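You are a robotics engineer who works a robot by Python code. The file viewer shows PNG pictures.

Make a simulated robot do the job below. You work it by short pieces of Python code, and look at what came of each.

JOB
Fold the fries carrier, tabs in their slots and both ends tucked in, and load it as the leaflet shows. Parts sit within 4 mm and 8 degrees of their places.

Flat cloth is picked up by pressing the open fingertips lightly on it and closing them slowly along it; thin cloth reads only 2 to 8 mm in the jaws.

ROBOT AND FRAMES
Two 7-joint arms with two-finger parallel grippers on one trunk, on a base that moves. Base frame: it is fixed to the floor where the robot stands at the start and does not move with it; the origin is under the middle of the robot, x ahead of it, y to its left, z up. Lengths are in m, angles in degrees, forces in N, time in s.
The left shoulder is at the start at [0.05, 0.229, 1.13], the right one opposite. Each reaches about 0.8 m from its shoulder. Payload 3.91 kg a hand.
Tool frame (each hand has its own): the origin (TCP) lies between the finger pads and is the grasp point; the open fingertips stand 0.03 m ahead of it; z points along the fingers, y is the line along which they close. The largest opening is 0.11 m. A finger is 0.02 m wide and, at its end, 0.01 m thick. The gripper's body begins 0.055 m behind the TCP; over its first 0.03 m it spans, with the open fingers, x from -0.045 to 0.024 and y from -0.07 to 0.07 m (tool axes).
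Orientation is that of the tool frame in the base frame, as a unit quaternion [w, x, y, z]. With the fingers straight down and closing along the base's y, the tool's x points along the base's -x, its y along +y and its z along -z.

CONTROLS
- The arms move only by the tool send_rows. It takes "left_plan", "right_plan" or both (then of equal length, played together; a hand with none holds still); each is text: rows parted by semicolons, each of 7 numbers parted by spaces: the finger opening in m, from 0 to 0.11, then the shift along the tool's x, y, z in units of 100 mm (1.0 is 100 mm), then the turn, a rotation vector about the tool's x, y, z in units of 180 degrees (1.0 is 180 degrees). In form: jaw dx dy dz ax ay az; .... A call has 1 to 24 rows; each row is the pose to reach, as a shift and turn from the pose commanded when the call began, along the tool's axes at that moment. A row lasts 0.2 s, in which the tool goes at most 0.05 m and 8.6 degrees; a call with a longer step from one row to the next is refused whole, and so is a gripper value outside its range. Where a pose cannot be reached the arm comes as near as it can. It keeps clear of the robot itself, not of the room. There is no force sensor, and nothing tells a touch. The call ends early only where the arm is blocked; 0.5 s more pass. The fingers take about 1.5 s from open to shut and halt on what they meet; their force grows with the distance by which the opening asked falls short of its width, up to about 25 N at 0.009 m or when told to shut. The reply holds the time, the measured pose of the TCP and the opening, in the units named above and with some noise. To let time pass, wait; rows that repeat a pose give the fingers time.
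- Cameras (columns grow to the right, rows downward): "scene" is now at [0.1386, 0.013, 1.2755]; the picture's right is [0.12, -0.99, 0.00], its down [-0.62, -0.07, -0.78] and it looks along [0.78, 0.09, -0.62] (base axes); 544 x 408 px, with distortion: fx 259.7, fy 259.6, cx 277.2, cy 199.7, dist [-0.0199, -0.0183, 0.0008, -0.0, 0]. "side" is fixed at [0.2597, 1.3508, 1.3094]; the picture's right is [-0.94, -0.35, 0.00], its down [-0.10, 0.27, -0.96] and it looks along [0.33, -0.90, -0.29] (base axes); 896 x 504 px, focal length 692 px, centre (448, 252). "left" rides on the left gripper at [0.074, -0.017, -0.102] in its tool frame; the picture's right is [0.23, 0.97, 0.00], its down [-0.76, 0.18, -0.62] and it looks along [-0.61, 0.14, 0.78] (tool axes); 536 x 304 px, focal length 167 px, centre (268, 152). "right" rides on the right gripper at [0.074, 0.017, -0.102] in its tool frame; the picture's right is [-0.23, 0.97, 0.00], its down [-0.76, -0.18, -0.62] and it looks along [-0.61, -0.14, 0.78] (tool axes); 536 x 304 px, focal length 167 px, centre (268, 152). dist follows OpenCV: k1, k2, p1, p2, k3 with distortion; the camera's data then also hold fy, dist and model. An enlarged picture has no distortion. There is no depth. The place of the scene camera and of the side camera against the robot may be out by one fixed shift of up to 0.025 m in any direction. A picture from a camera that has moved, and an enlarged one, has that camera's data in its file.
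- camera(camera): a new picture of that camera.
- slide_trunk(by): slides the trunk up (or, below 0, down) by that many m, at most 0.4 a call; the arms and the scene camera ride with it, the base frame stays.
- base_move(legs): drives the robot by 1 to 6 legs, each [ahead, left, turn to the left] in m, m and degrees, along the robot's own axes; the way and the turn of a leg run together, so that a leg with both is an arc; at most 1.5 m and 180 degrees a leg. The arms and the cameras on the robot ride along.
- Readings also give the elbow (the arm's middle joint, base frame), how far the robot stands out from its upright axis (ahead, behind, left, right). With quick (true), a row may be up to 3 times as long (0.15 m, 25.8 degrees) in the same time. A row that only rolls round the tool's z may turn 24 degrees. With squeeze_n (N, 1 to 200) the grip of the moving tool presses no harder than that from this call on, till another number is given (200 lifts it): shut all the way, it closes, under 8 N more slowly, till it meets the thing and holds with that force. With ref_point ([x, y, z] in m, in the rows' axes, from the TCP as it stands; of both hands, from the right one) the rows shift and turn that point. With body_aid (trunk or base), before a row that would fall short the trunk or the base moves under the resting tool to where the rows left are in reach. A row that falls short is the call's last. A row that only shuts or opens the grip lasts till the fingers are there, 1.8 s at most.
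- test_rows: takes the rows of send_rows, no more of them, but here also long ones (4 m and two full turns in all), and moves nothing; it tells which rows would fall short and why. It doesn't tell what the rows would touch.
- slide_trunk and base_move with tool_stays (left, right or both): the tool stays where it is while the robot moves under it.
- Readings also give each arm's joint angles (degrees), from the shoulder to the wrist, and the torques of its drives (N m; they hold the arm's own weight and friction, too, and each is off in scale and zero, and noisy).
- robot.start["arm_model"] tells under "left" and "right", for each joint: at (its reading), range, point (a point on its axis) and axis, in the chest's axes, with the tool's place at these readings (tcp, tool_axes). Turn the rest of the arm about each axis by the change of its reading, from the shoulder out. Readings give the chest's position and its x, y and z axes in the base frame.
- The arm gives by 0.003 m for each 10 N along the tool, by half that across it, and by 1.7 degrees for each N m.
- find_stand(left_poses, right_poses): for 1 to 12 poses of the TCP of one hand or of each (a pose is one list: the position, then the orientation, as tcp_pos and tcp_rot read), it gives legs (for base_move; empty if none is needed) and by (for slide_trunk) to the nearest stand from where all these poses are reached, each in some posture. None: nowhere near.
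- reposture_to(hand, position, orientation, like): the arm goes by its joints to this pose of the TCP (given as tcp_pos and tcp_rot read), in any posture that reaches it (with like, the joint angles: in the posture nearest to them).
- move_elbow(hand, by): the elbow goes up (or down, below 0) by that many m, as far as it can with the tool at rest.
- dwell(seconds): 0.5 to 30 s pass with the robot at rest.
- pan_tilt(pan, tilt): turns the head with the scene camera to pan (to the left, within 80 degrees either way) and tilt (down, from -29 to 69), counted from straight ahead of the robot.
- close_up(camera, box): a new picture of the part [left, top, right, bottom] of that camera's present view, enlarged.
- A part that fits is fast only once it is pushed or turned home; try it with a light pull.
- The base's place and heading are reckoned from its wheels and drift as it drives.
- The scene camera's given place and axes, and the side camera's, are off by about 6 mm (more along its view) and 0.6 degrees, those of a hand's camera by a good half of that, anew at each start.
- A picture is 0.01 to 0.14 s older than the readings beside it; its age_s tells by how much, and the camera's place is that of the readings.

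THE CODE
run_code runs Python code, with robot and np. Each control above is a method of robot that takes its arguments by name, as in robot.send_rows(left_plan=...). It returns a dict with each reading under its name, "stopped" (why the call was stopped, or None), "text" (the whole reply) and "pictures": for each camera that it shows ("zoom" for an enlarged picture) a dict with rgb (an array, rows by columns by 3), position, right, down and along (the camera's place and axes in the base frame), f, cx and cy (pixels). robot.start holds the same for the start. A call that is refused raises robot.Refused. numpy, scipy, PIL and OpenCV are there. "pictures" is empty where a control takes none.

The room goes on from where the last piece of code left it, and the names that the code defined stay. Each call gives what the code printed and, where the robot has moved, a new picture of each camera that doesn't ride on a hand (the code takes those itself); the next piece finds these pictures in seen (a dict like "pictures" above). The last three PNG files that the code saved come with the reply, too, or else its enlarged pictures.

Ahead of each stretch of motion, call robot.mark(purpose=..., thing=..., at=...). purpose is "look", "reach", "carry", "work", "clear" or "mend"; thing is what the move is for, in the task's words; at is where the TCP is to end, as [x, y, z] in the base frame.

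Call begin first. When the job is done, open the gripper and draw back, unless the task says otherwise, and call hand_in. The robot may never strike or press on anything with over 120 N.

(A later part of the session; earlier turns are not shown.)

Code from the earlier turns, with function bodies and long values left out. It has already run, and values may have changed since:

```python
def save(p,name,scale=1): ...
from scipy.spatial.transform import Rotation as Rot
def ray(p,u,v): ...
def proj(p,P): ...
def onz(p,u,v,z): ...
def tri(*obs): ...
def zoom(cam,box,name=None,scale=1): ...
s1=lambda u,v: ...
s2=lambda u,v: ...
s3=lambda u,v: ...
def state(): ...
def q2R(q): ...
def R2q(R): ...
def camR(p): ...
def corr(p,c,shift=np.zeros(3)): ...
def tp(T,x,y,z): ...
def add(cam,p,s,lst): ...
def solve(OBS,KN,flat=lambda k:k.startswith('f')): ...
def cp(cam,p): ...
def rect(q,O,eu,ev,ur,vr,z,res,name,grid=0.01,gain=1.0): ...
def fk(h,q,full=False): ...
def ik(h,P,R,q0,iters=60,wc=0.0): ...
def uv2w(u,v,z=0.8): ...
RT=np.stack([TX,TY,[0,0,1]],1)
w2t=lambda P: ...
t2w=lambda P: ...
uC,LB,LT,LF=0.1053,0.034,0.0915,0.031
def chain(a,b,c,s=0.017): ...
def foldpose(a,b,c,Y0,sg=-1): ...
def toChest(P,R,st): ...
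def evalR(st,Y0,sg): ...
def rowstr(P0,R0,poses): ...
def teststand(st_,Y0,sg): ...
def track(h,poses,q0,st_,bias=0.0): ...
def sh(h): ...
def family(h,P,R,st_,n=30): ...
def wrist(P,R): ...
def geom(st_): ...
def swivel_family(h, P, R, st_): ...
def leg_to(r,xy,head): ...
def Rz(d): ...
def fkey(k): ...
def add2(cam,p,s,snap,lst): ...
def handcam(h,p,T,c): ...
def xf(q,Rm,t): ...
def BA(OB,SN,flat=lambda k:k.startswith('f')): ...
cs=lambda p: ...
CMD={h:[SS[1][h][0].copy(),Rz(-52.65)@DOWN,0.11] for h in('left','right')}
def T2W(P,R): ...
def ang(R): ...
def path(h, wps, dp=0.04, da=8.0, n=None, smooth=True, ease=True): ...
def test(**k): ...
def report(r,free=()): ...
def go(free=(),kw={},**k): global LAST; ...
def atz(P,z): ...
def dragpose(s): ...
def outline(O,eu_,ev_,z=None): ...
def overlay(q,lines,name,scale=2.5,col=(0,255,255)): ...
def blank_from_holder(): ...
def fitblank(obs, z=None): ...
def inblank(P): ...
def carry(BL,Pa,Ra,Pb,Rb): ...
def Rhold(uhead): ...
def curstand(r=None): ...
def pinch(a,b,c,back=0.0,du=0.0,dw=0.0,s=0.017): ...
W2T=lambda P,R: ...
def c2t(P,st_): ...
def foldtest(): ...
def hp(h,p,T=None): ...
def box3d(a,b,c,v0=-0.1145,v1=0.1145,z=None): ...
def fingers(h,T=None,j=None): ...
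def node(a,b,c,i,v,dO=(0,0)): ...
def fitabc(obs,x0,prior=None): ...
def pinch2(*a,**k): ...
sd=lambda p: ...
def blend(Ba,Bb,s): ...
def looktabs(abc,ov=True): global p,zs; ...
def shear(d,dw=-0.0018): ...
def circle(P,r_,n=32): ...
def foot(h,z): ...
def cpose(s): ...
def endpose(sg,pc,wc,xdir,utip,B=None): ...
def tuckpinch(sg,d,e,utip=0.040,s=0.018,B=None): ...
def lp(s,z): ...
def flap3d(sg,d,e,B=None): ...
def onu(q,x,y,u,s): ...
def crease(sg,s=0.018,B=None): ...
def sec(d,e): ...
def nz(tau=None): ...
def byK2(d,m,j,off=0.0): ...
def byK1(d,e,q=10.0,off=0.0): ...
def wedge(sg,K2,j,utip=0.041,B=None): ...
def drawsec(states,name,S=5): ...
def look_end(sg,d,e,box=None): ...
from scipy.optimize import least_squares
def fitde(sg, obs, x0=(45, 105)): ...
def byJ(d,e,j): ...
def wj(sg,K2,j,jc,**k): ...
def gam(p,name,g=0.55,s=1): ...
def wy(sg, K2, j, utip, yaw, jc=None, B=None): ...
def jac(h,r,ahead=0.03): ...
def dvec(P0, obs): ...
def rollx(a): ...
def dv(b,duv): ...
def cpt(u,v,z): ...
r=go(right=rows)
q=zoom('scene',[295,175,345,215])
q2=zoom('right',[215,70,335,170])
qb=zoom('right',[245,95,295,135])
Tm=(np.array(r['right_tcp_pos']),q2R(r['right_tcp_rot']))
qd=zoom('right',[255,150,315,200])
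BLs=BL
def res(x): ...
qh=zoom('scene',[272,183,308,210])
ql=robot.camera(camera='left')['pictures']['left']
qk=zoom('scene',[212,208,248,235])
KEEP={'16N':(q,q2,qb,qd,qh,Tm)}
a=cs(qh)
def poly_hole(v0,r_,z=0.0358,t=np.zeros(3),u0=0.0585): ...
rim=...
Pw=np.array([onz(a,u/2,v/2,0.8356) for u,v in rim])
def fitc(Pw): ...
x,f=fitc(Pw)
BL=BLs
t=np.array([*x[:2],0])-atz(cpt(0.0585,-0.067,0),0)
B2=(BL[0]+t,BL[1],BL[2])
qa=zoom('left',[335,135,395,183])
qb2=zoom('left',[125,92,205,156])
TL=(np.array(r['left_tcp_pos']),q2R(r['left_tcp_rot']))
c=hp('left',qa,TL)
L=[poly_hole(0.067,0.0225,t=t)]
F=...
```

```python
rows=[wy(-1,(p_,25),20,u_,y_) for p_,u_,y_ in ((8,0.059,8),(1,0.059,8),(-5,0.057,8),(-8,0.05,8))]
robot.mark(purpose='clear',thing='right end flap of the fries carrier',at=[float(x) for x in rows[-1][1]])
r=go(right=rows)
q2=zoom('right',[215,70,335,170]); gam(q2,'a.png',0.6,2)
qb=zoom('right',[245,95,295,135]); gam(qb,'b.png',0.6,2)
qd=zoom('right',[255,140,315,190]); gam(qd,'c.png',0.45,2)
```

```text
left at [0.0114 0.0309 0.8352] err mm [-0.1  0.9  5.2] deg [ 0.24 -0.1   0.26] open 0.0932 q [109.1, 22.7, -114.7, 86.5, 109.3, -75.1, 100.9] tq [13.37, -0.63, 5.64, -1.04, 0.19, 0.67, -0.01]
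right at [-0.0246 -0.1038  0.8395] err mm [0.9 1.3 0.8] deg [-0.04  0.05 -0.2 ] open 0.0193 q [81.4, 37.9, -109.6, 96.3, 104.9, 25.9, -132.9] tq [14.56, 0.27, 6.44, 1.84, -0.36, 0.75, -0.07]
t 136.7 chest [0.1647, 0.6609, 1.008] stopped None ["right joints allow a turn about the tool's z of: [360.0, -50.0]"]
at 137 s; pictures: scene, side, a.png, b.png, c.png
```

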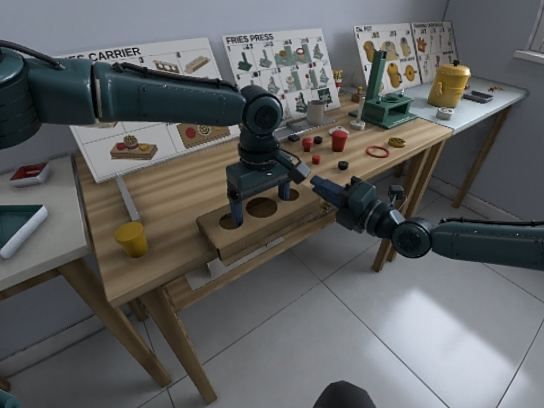

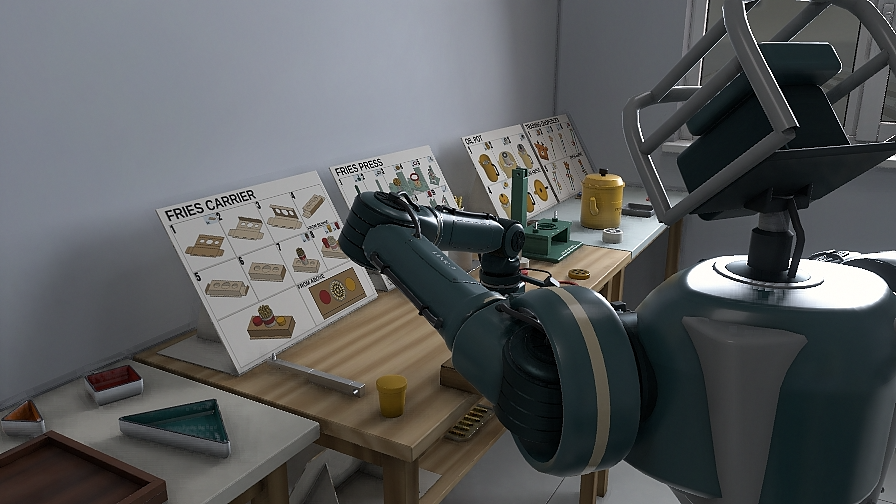

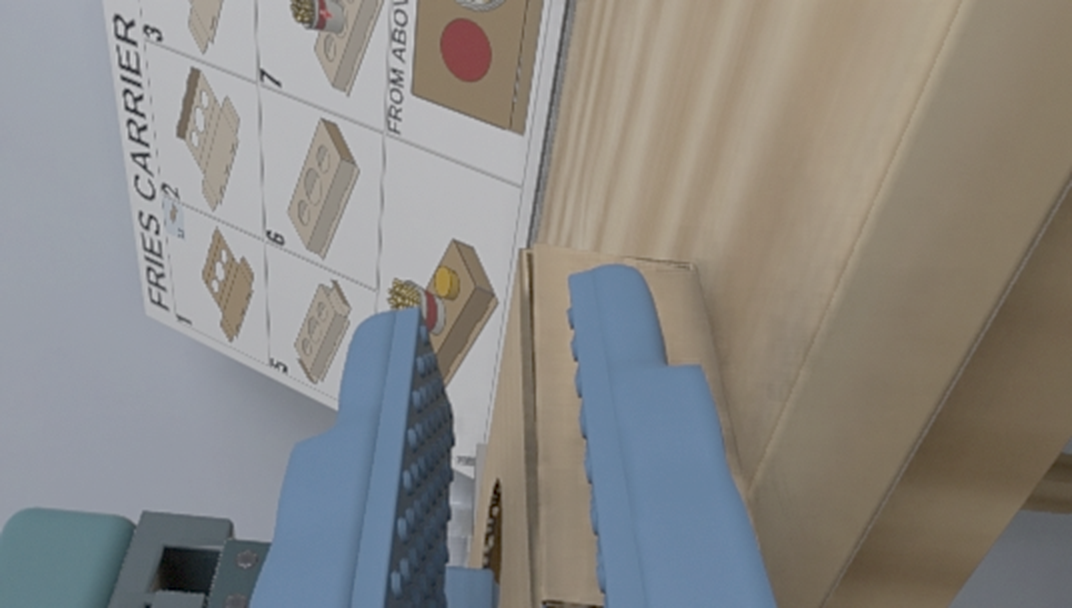

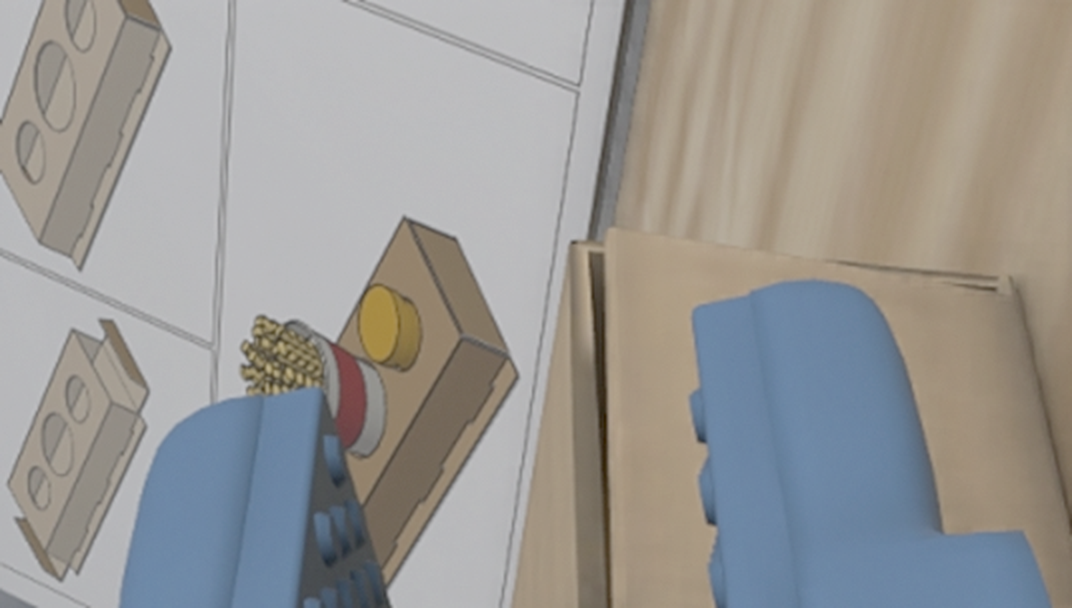

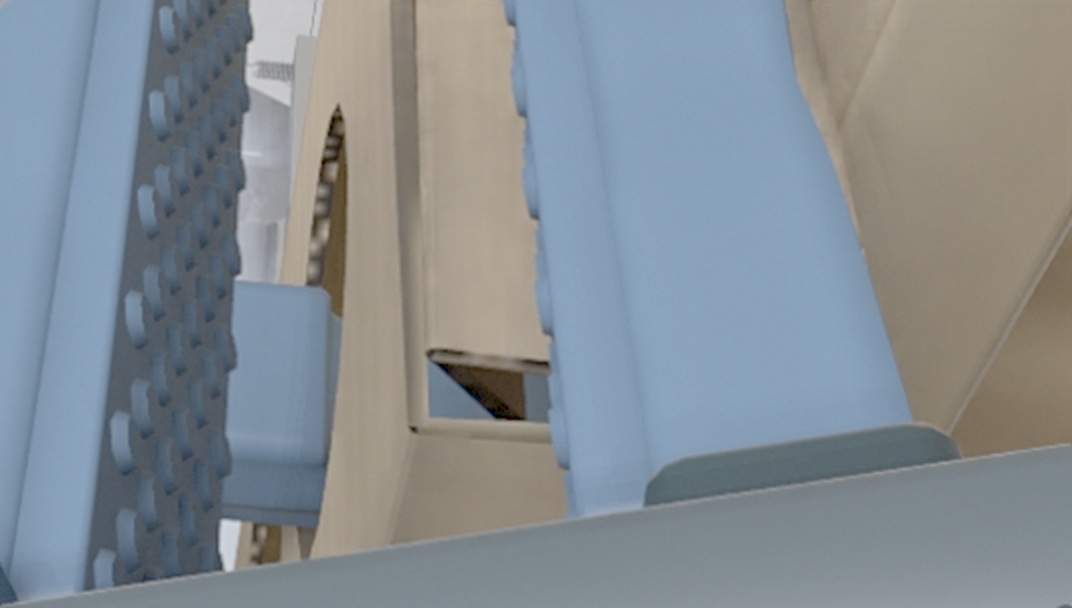

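```python
T=(CMD['right'][0],CMD['right'][1])
bq=hp('right',qb,T); bd=hp('right',qd,T)
print('E rel',dv(bq,((607-571)/2,(228-241)/2)))
def linedist(c,A,B,uv):
    p=proj(c,np.array([A,B])); d=p[1]-p[0]; d/=np.linalg.norm(d); w=np.array(uv)/2-p[0]; return d[0]*w[1]-d[1]*w[0]
def res(x):
    t=RT@x[:3]/1000; Bx=(BL[0]+atz(t,0),BL[1],BL[2]); F=flap3d(-1,87,x[3],Bx)[0]+[0,0,t[2]]
    return np.concatenate([proj(bd,F[[1]])[0]-np.array([432,356])/2, proj(bq,np.array([F[4]-0.0007*BL[2]+[0,0,0.0005]]))[0]-np.array([607,228])/2,
       [linedist(bd,F[2],F[3],(524,385)),linedist(bd,F[2],F[3],(525,415)),linedist(bd,F[1],F[2],(503,416))]])
s=least_squares(res,[0,3,0,115]); print(s.x.round(1),s.fun.round(1))
t=RT@s.x[:3]/1000; overlay(bd,[l+t for l in flap3d(-1,87,s.x[3])],'a.png',2)
qz=zoom('right',[268,160,298,182]); gam(qz,'b.png',0.4,2)
```

```text
E rel [-2.76 -2.41]
[  1.6   4.   -1.  123.2] [-0.9  2.2  1.1 -0.2  1.   0.7  2.8]
at 137 s; pictures: a.png, b.png
```

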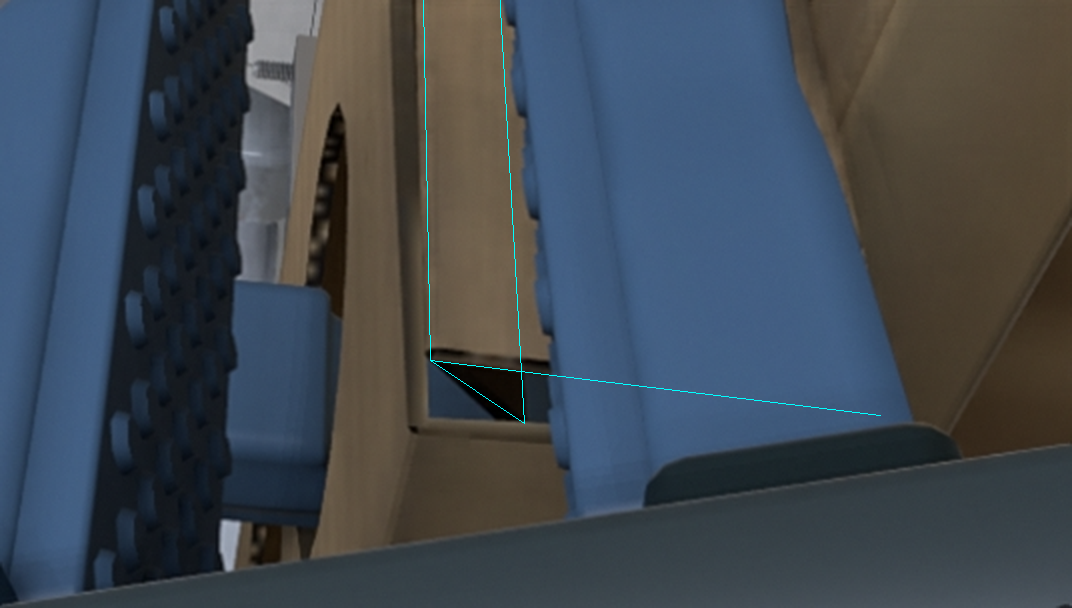

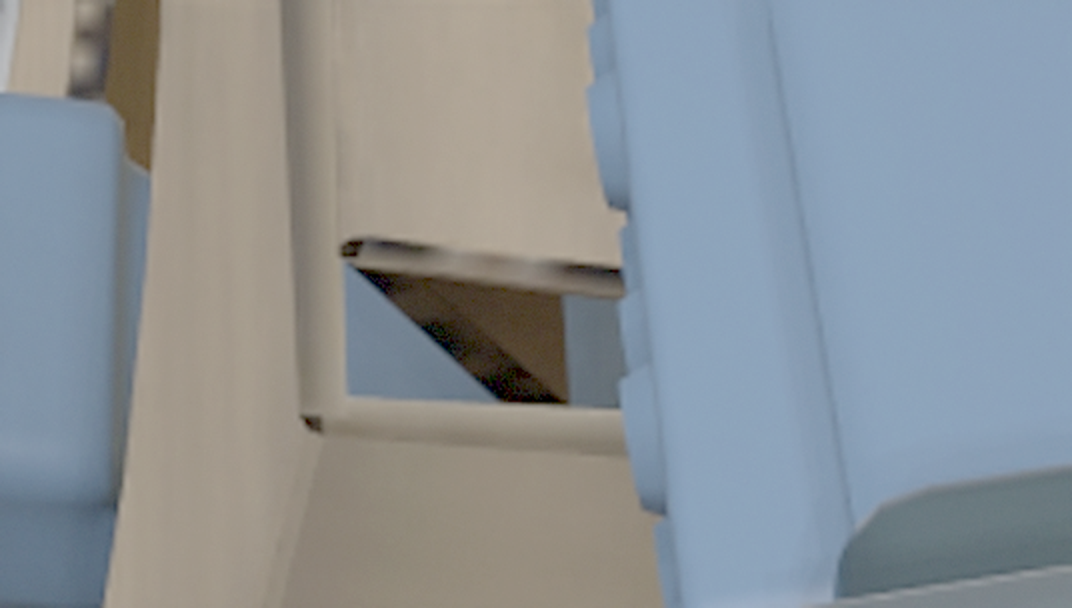

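```python
qa=zoom('scene',[208,238,232,256]); gam(qa,'a.png',0.4,2)
qs=zoom('side',[440,361,470,381]); gam(qs,'b.png',0.4,1.3)
qw=zoom('scene',[185,175,335,285]); gam(qw,'c.png',0.7,2)
```

```text
at 137 s; pictures: a.png, b.png, c.png
```

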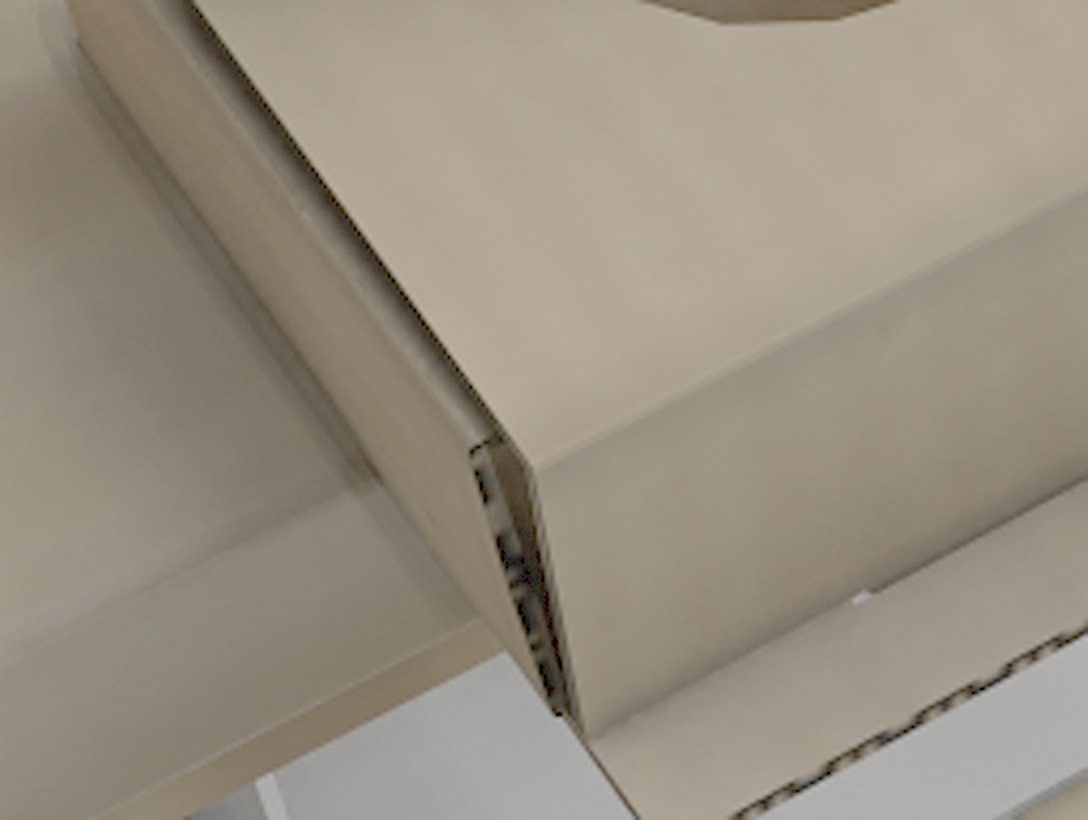

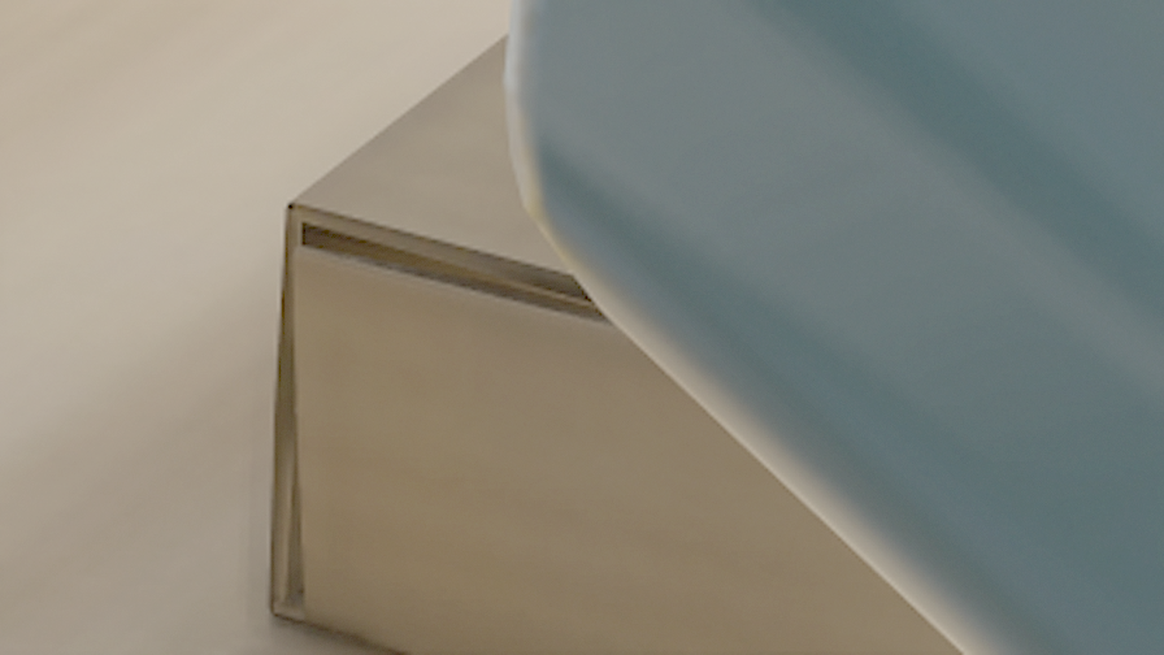

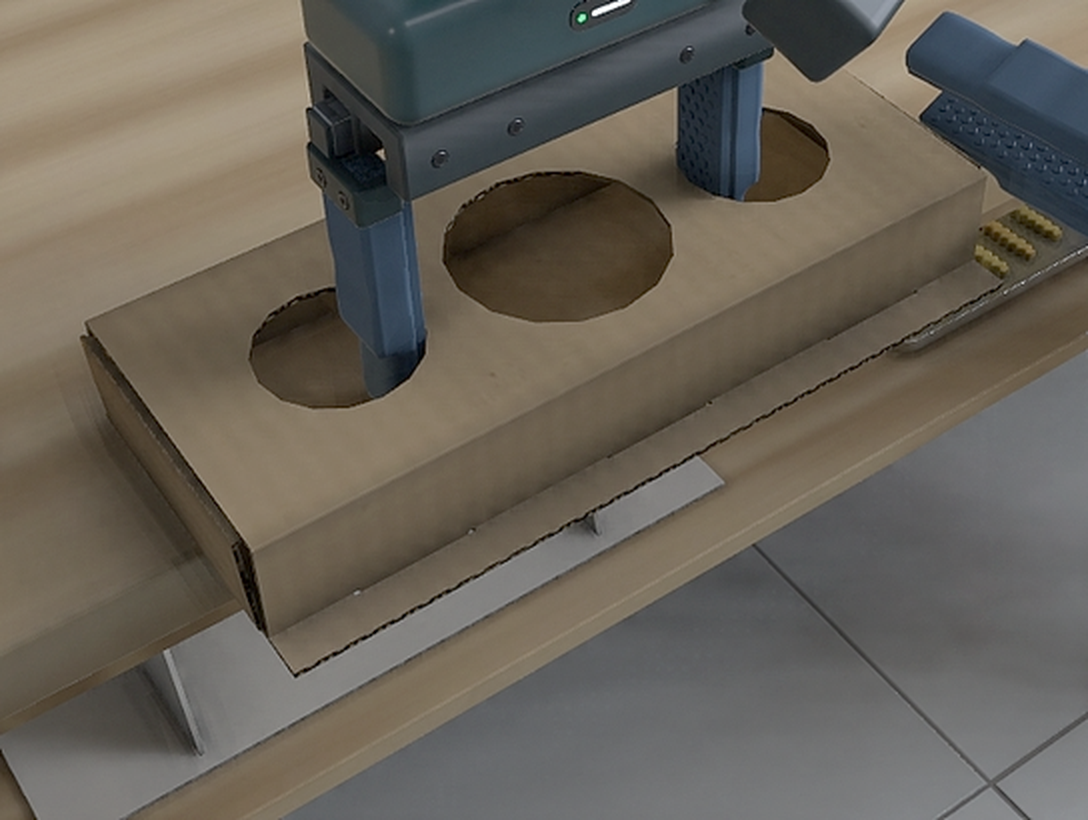

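```python
KEEP['rel']=(q2,qb,qd,qz)
j,P,R=CMD['left'][2],CMD['left'][0].copy(),CMD['left'][1]
robot.mark(purpose='carry',thing='fries carrier',at=[float(x) for x in P+[0,0,0.006]])
r=go(left=[(j,P+[0,0,0.003],R),(j,P+[0,0,0.006],R)])
q2=zoom('right',[215,70,335,200]); gam(q2,'a.png',0.6,2.5)
qb=zoom('right',[245,95,295,135]); gam(qb,'b.png',0.6,2)
qz=zoom('right',[268,160,298,182]); gam(qz,'c.png',0.4,2)
```

```text
left at [0.0101 0.0317 0.834 ] err mm [-1.4  1.7 -2. ] deg [-0.01  0.11  0.15] open 0.0932 q [109.2, 22.9, -114.5, 86.7, 109.2, -74.9, 100.8] tq [19.07, 0.47, 7.78, -1.18, 0.24, -0.03, -0.04]
right at [-0.0239 -0.1051  0.8394] err mm [ 1.5 -0.   0.7] deg [-0.04  0.05 -0.2 ] open 0.0193 q [81.4, 37.9, -109.6, 96.2, 104.9, 25.8, -132.9] tq [14.22, 0.41, 6.48, 1.78, -0.31, 0.82, -0.12]
t 137.5 chest [0.1652, 0.6604, 1.0079] stopped None ["left joints allow a turn about the tool's z of: [270.0, -80.0]"]
at 138 s; pictures: scene, side, a.png, b.png, c.png
```

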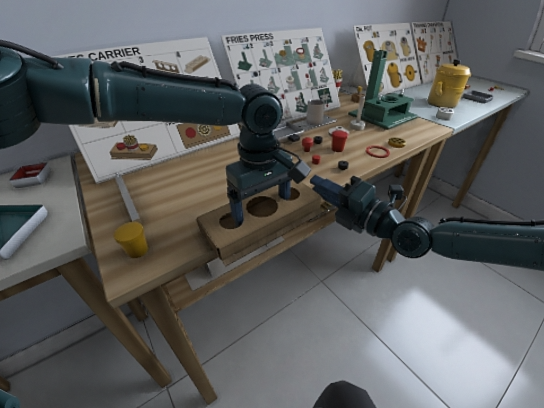

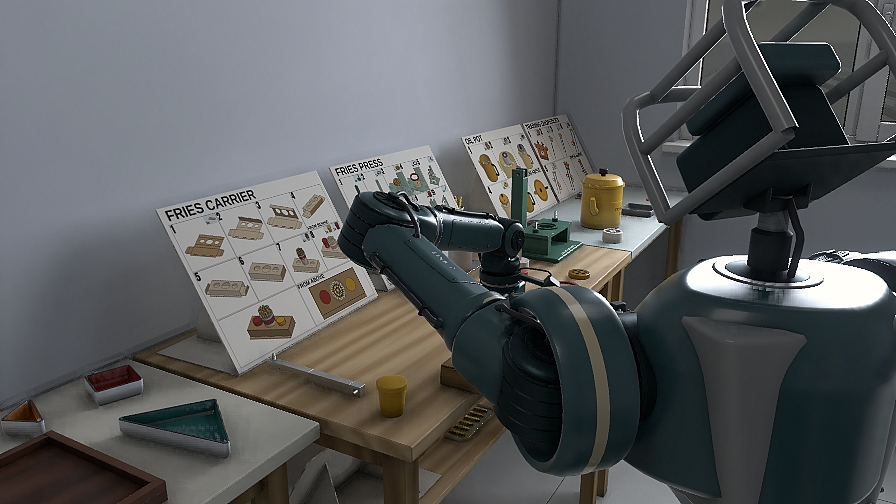

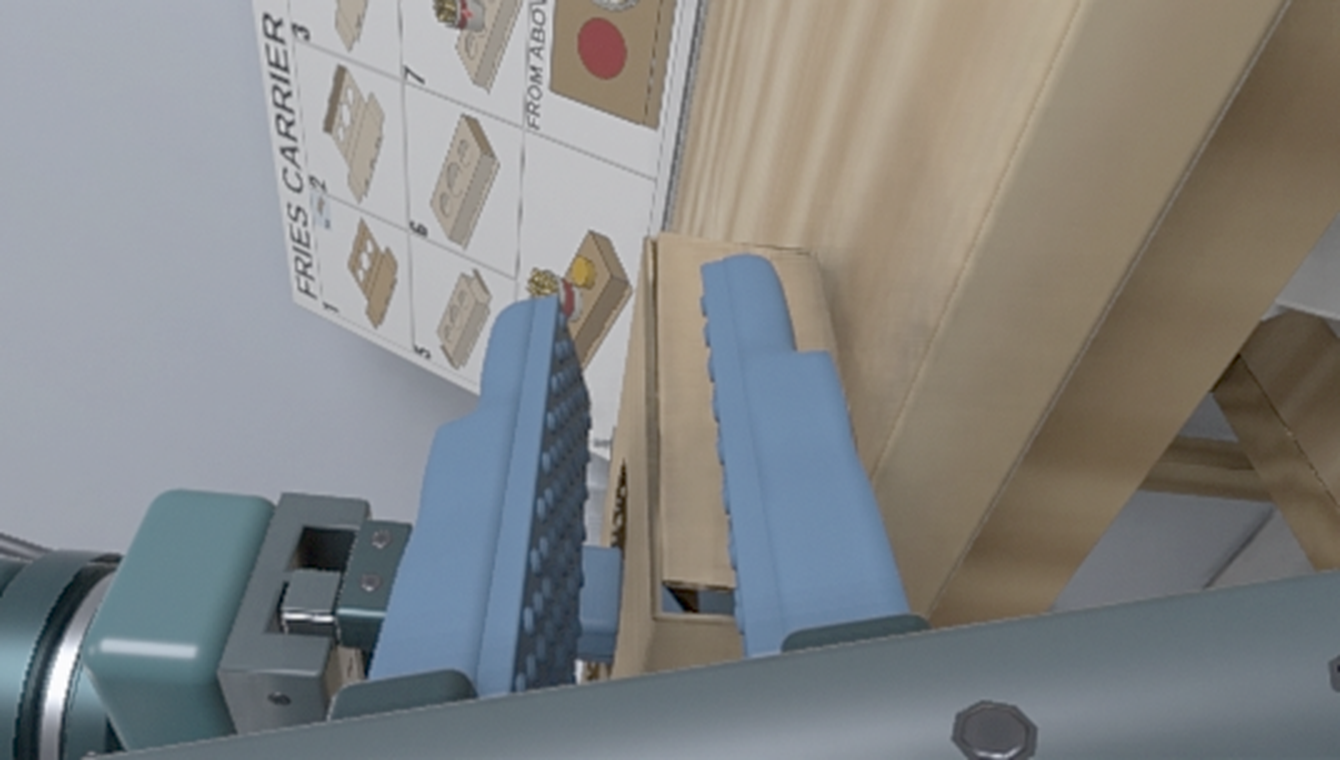

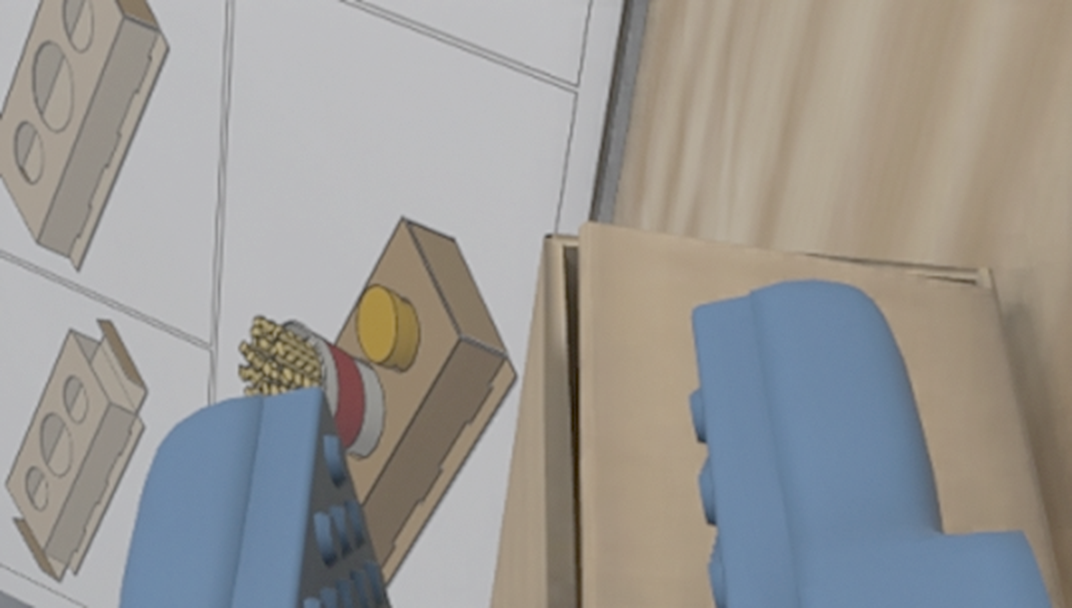

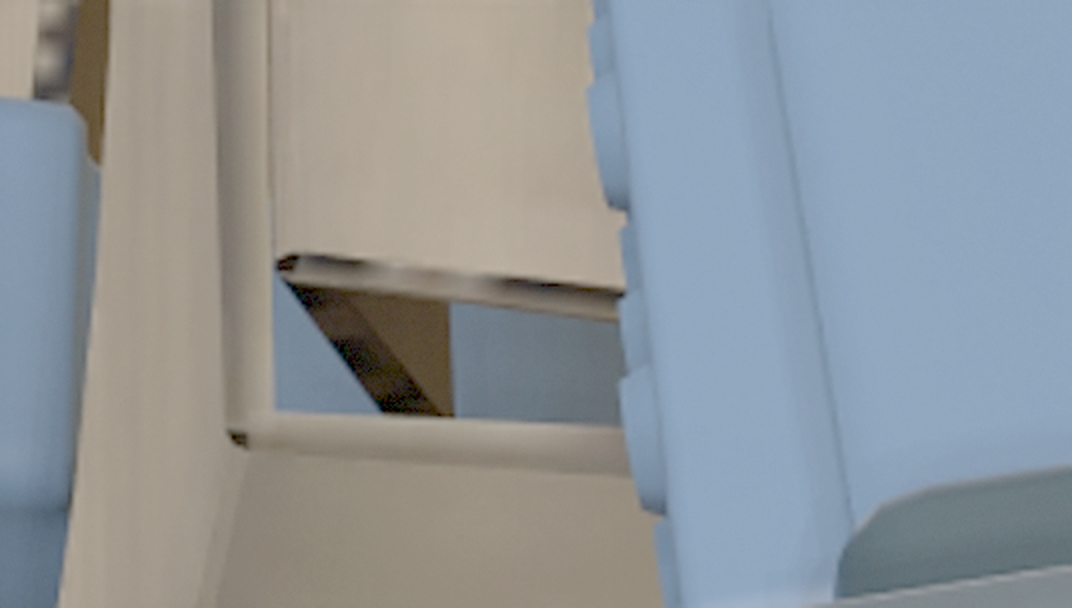

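```python
print(LB,LT,LF,uC)
import os,glob
print(sorted(glob.glob('*.png')))
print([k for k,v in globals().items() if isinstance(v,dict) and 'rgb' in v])
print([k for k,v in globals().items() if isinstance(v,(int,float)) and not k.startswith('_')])
qa=zoom('side',[180,215,270,275]); gam(qa,'a.png',0.8,1.5)
qb=zoom('side',[235,300,305,350]); gam(qb,'b.png',0.8,1.5)
qc=zoom('right',[225,70,290,140]); gam(qc,'c.png',0.8,2)
```

```text
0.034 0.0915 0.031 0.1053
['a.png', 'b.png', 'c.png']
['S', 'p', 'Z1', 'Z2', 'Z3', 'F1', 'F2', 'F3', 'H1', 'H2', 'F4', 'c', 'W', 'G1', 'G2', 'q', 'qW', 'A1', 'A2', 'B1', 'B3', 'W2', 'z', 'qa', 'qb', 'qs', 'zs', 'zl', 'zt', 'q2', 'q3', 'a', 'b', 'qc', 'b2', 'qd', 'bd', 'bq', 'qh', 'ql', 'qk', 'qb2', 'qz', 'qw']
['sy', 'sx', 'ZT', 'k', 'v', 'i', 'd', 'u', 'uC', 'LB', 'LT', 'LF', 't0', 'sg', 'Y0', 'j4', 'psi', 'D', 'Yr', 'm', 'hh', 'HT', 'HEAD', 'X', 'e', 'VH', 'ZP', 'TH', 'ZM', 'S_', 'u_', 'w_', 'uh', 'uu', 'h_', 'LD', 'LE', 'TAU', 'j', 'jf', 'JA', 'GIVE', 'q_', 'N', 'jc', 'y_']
at 138 s; pictures: a.png, b.png, c.png
```

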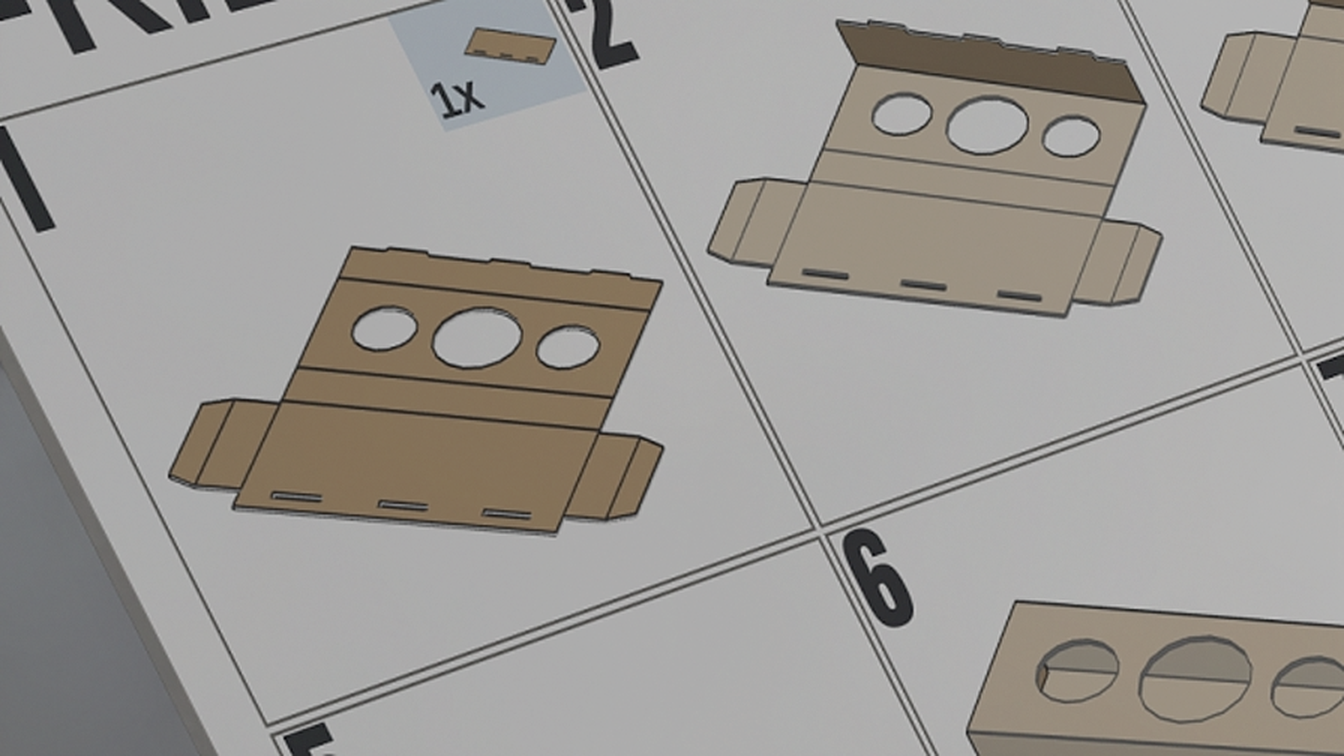

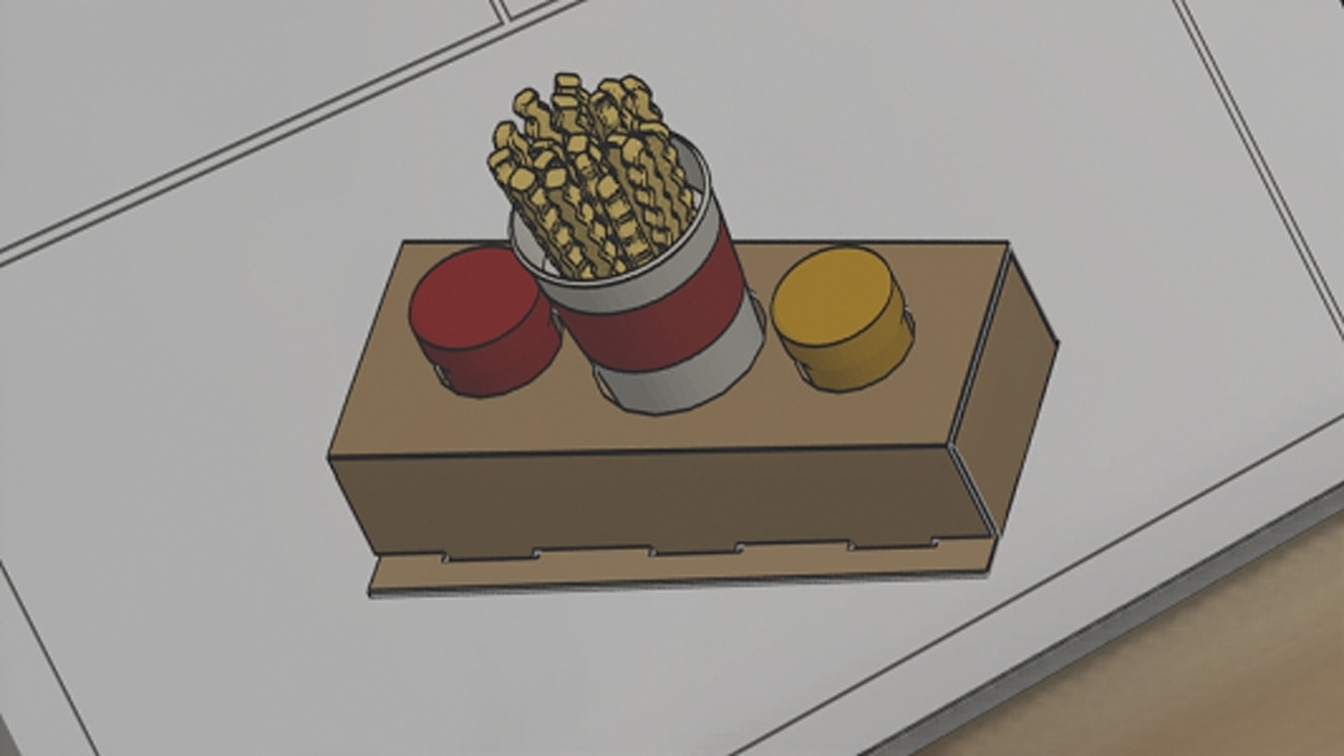

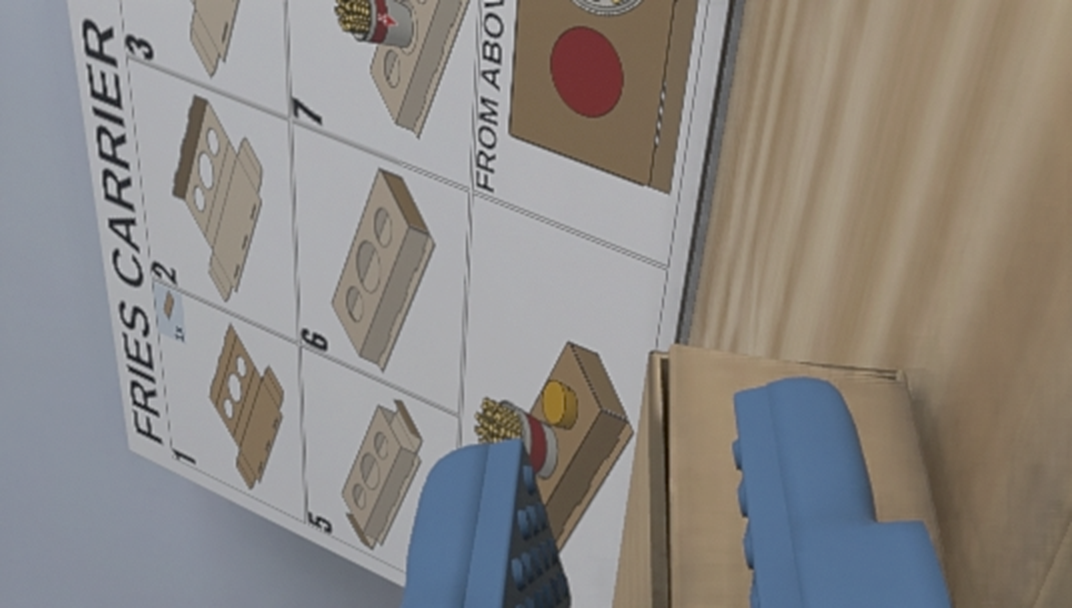

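```python
j,P,R=CMD['left'][2],CMD['left'][0].copy(),CMD['left'][1]; tl=w2t(P)
DX=0.047
L=[(j,t2w([tl[0]+dx,tl[1],z_]),R) for dx,z_ in ((0.002,0.840),(0.012,0.842),(0.026,0.842),(0.039,0.841),(0.046,0.8385),(DX,0.8355),(DX,0.833))]
def Rh(roll,pitch=0,yaw=0):
    x=np.array([0,-np.cos(np.radians(roll)),np.sin(np.radians(roll))]); z=np.array([1.,0,0])
    M=np.stack([x,np.cross(z,x),z],1)
    return RT@Rot.from_euler('z',yaw,degrees=True).as_matrix()@Rot.from_euler('y',pitch,degrees=True).as_matrix()@M
Rr=[(0.02,t2w(p_),Rh(*o)) for p_,o in (((-0.032,-0.107,0.8385),(20,0,7)),((-0.042,-0.108,0.838),(19,0,5)),((-0.048,-0.107,0.837),(18,0.5,3)),((-0.050,-0.104,0.835),(16,1,1)))]
Rr+=[(j_,t2w(p_),Rh(*o)) for j_,p_,o in ((0.015,(-0.050,-0.090,0.833),(15,1.5,0)),(0.008,(-0.050,-0.062,0.830),(13,2,0)),(0.0,(-0.049,-0.030,0.828),(12,2.5,0)),(0.0,(-0.047,0.000,0.826),(11,3,0)),(0.0,(-0.043,0.021,0.825),(10,3,0)),(0.0,(-0.038,0.030,0.824),(10,3,0)))]
print(test(left=L+[L[-1]]*3,right=Rr))
robot.mark(purpose='mend',thing='fries carrier (tabs too deep in their slots)',at=[float(x) for x in L[-1][1]])
r=go(left=L,right=Rr)
qw=zoom('scene',[185,165,335,275]); gam(qw,'a.png',0.7,2)
q2=robot.camera(camera='right')['pictures']['right']; gam(q2,'b.png',0.6,2)
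```

```text
every row is in reach
left at [0.0589 0.0305 0.8353] err mm [0.4 0.5 2.3] deg [0.1  0.12 0.03] open 0.0932 q [106.6, 23.9, -114.0, 78.3, 109.0, -77.1, 92.2] tq [17.04, -0.07, 6.01, -0.77, 0.34, 0.05, 0.05]
right at [-0.0361  0.0322  0.8243] err mm [1.9 2.2 0.3] deg [0.2  0.   0.07] open 0.0001 q [81.9, 23.8, -116.7, 113.7, 146.0, 54.8, -162.8] tq [12.13, -0.01, 6.19, 2.05, -0.8, 0.36, -0.13]
t 140.1 chest [0.1639, 0.661, 1.0105] stopped None ["left joints allow a turn about the tool's z of: [260.0, -80.0]", "right joints allow a turn about the tool's z of: [360.0, -40.0]"]
at 140 s; pictures: scene, side, a.png, b.png
```

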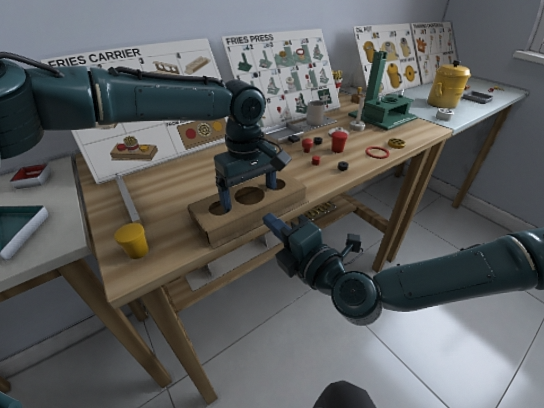

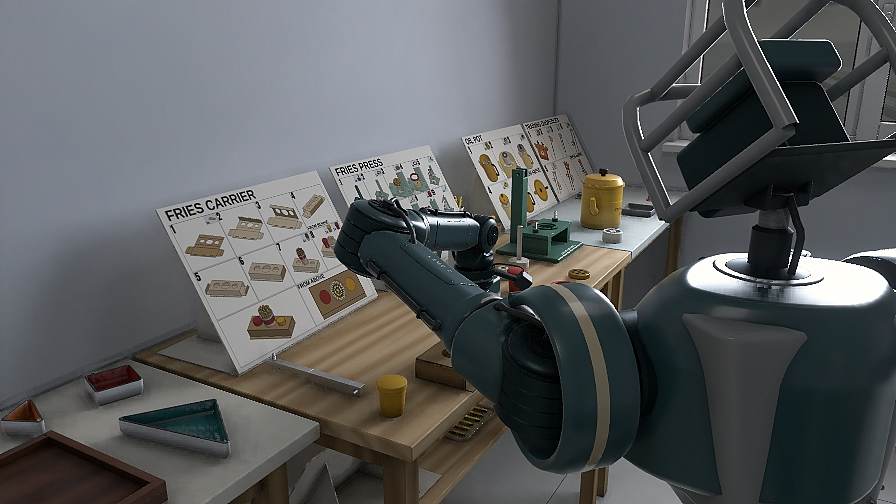

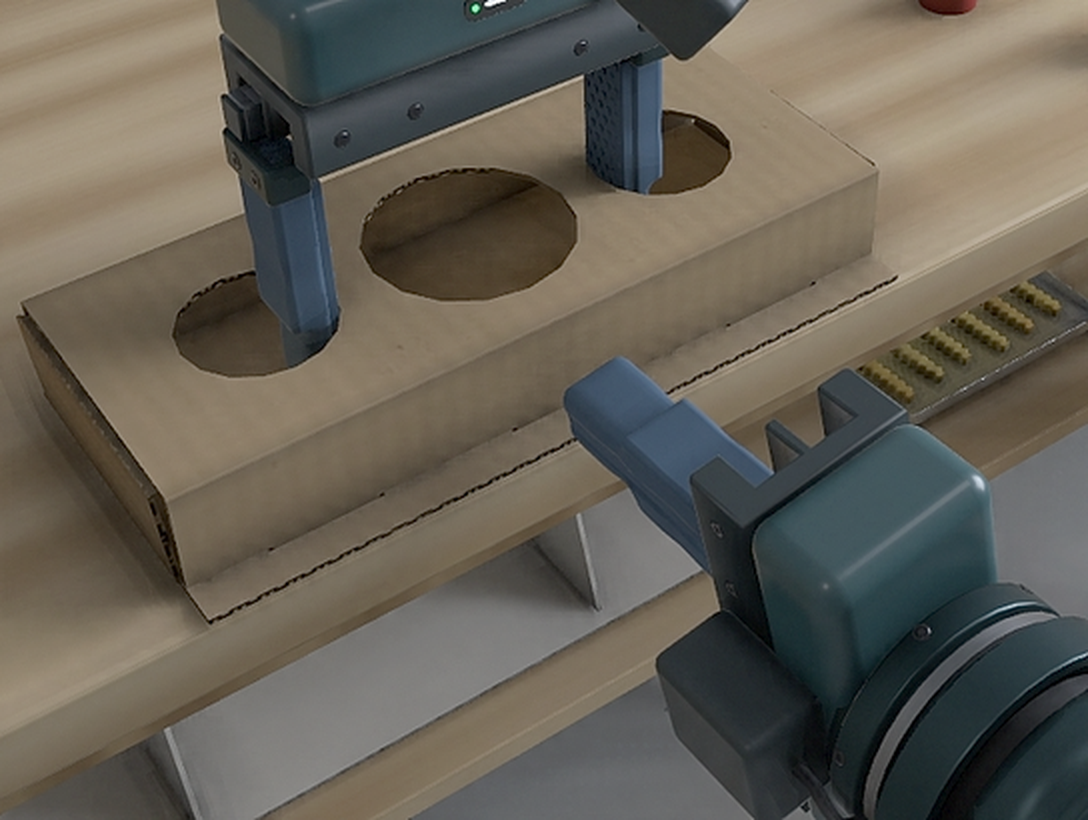

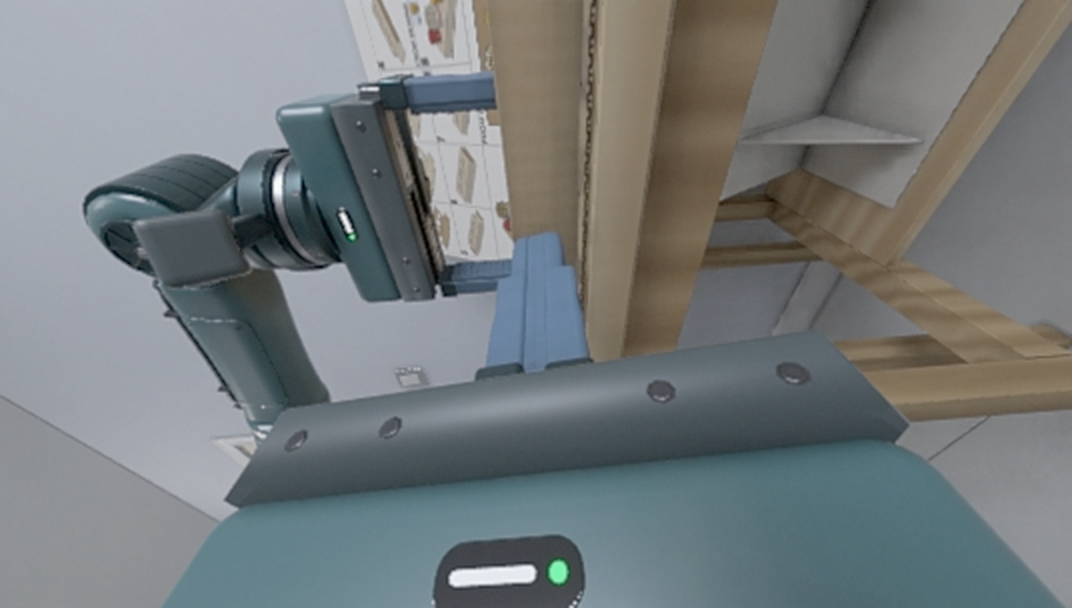

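```python
qa=zoom('right',[262,15,332,75]); gam(qa,'a.png',0.7,2)
a=cs(qw)
for nm,uv in (('strip L',(209,622)),('strip R',(897,279))): print(nm,w2t(onz(a,uv[0]/2,uv[1]/2,0.8015)))
for nm,uv in (('top FL',(168,502)),('top FR',(877,168)),('top BL',(21,304))): print(nm,w2t(onz(a,uv[0]/2,uv[1]/2,0.8355)))
qs=zoom('side',[410,340,490,400]); gam(qs,'b.png',0.5,1.3)
qc=zoom('right',[282,30,312,54]); gam(qc,'c.png',0.7,2)
```

```text
strip L [0.0001 0.1441 0.8015]
strip R [-0.0003 -0.0838  0.8015]
top FL [0.0104 0.1443 0.8355]
top FR [ 0.0126 -0.0839  0.8355]
top BL [0.1027 0.1447 0.8355]
at 140 s; pictures: a.png, b.png, c.png
```

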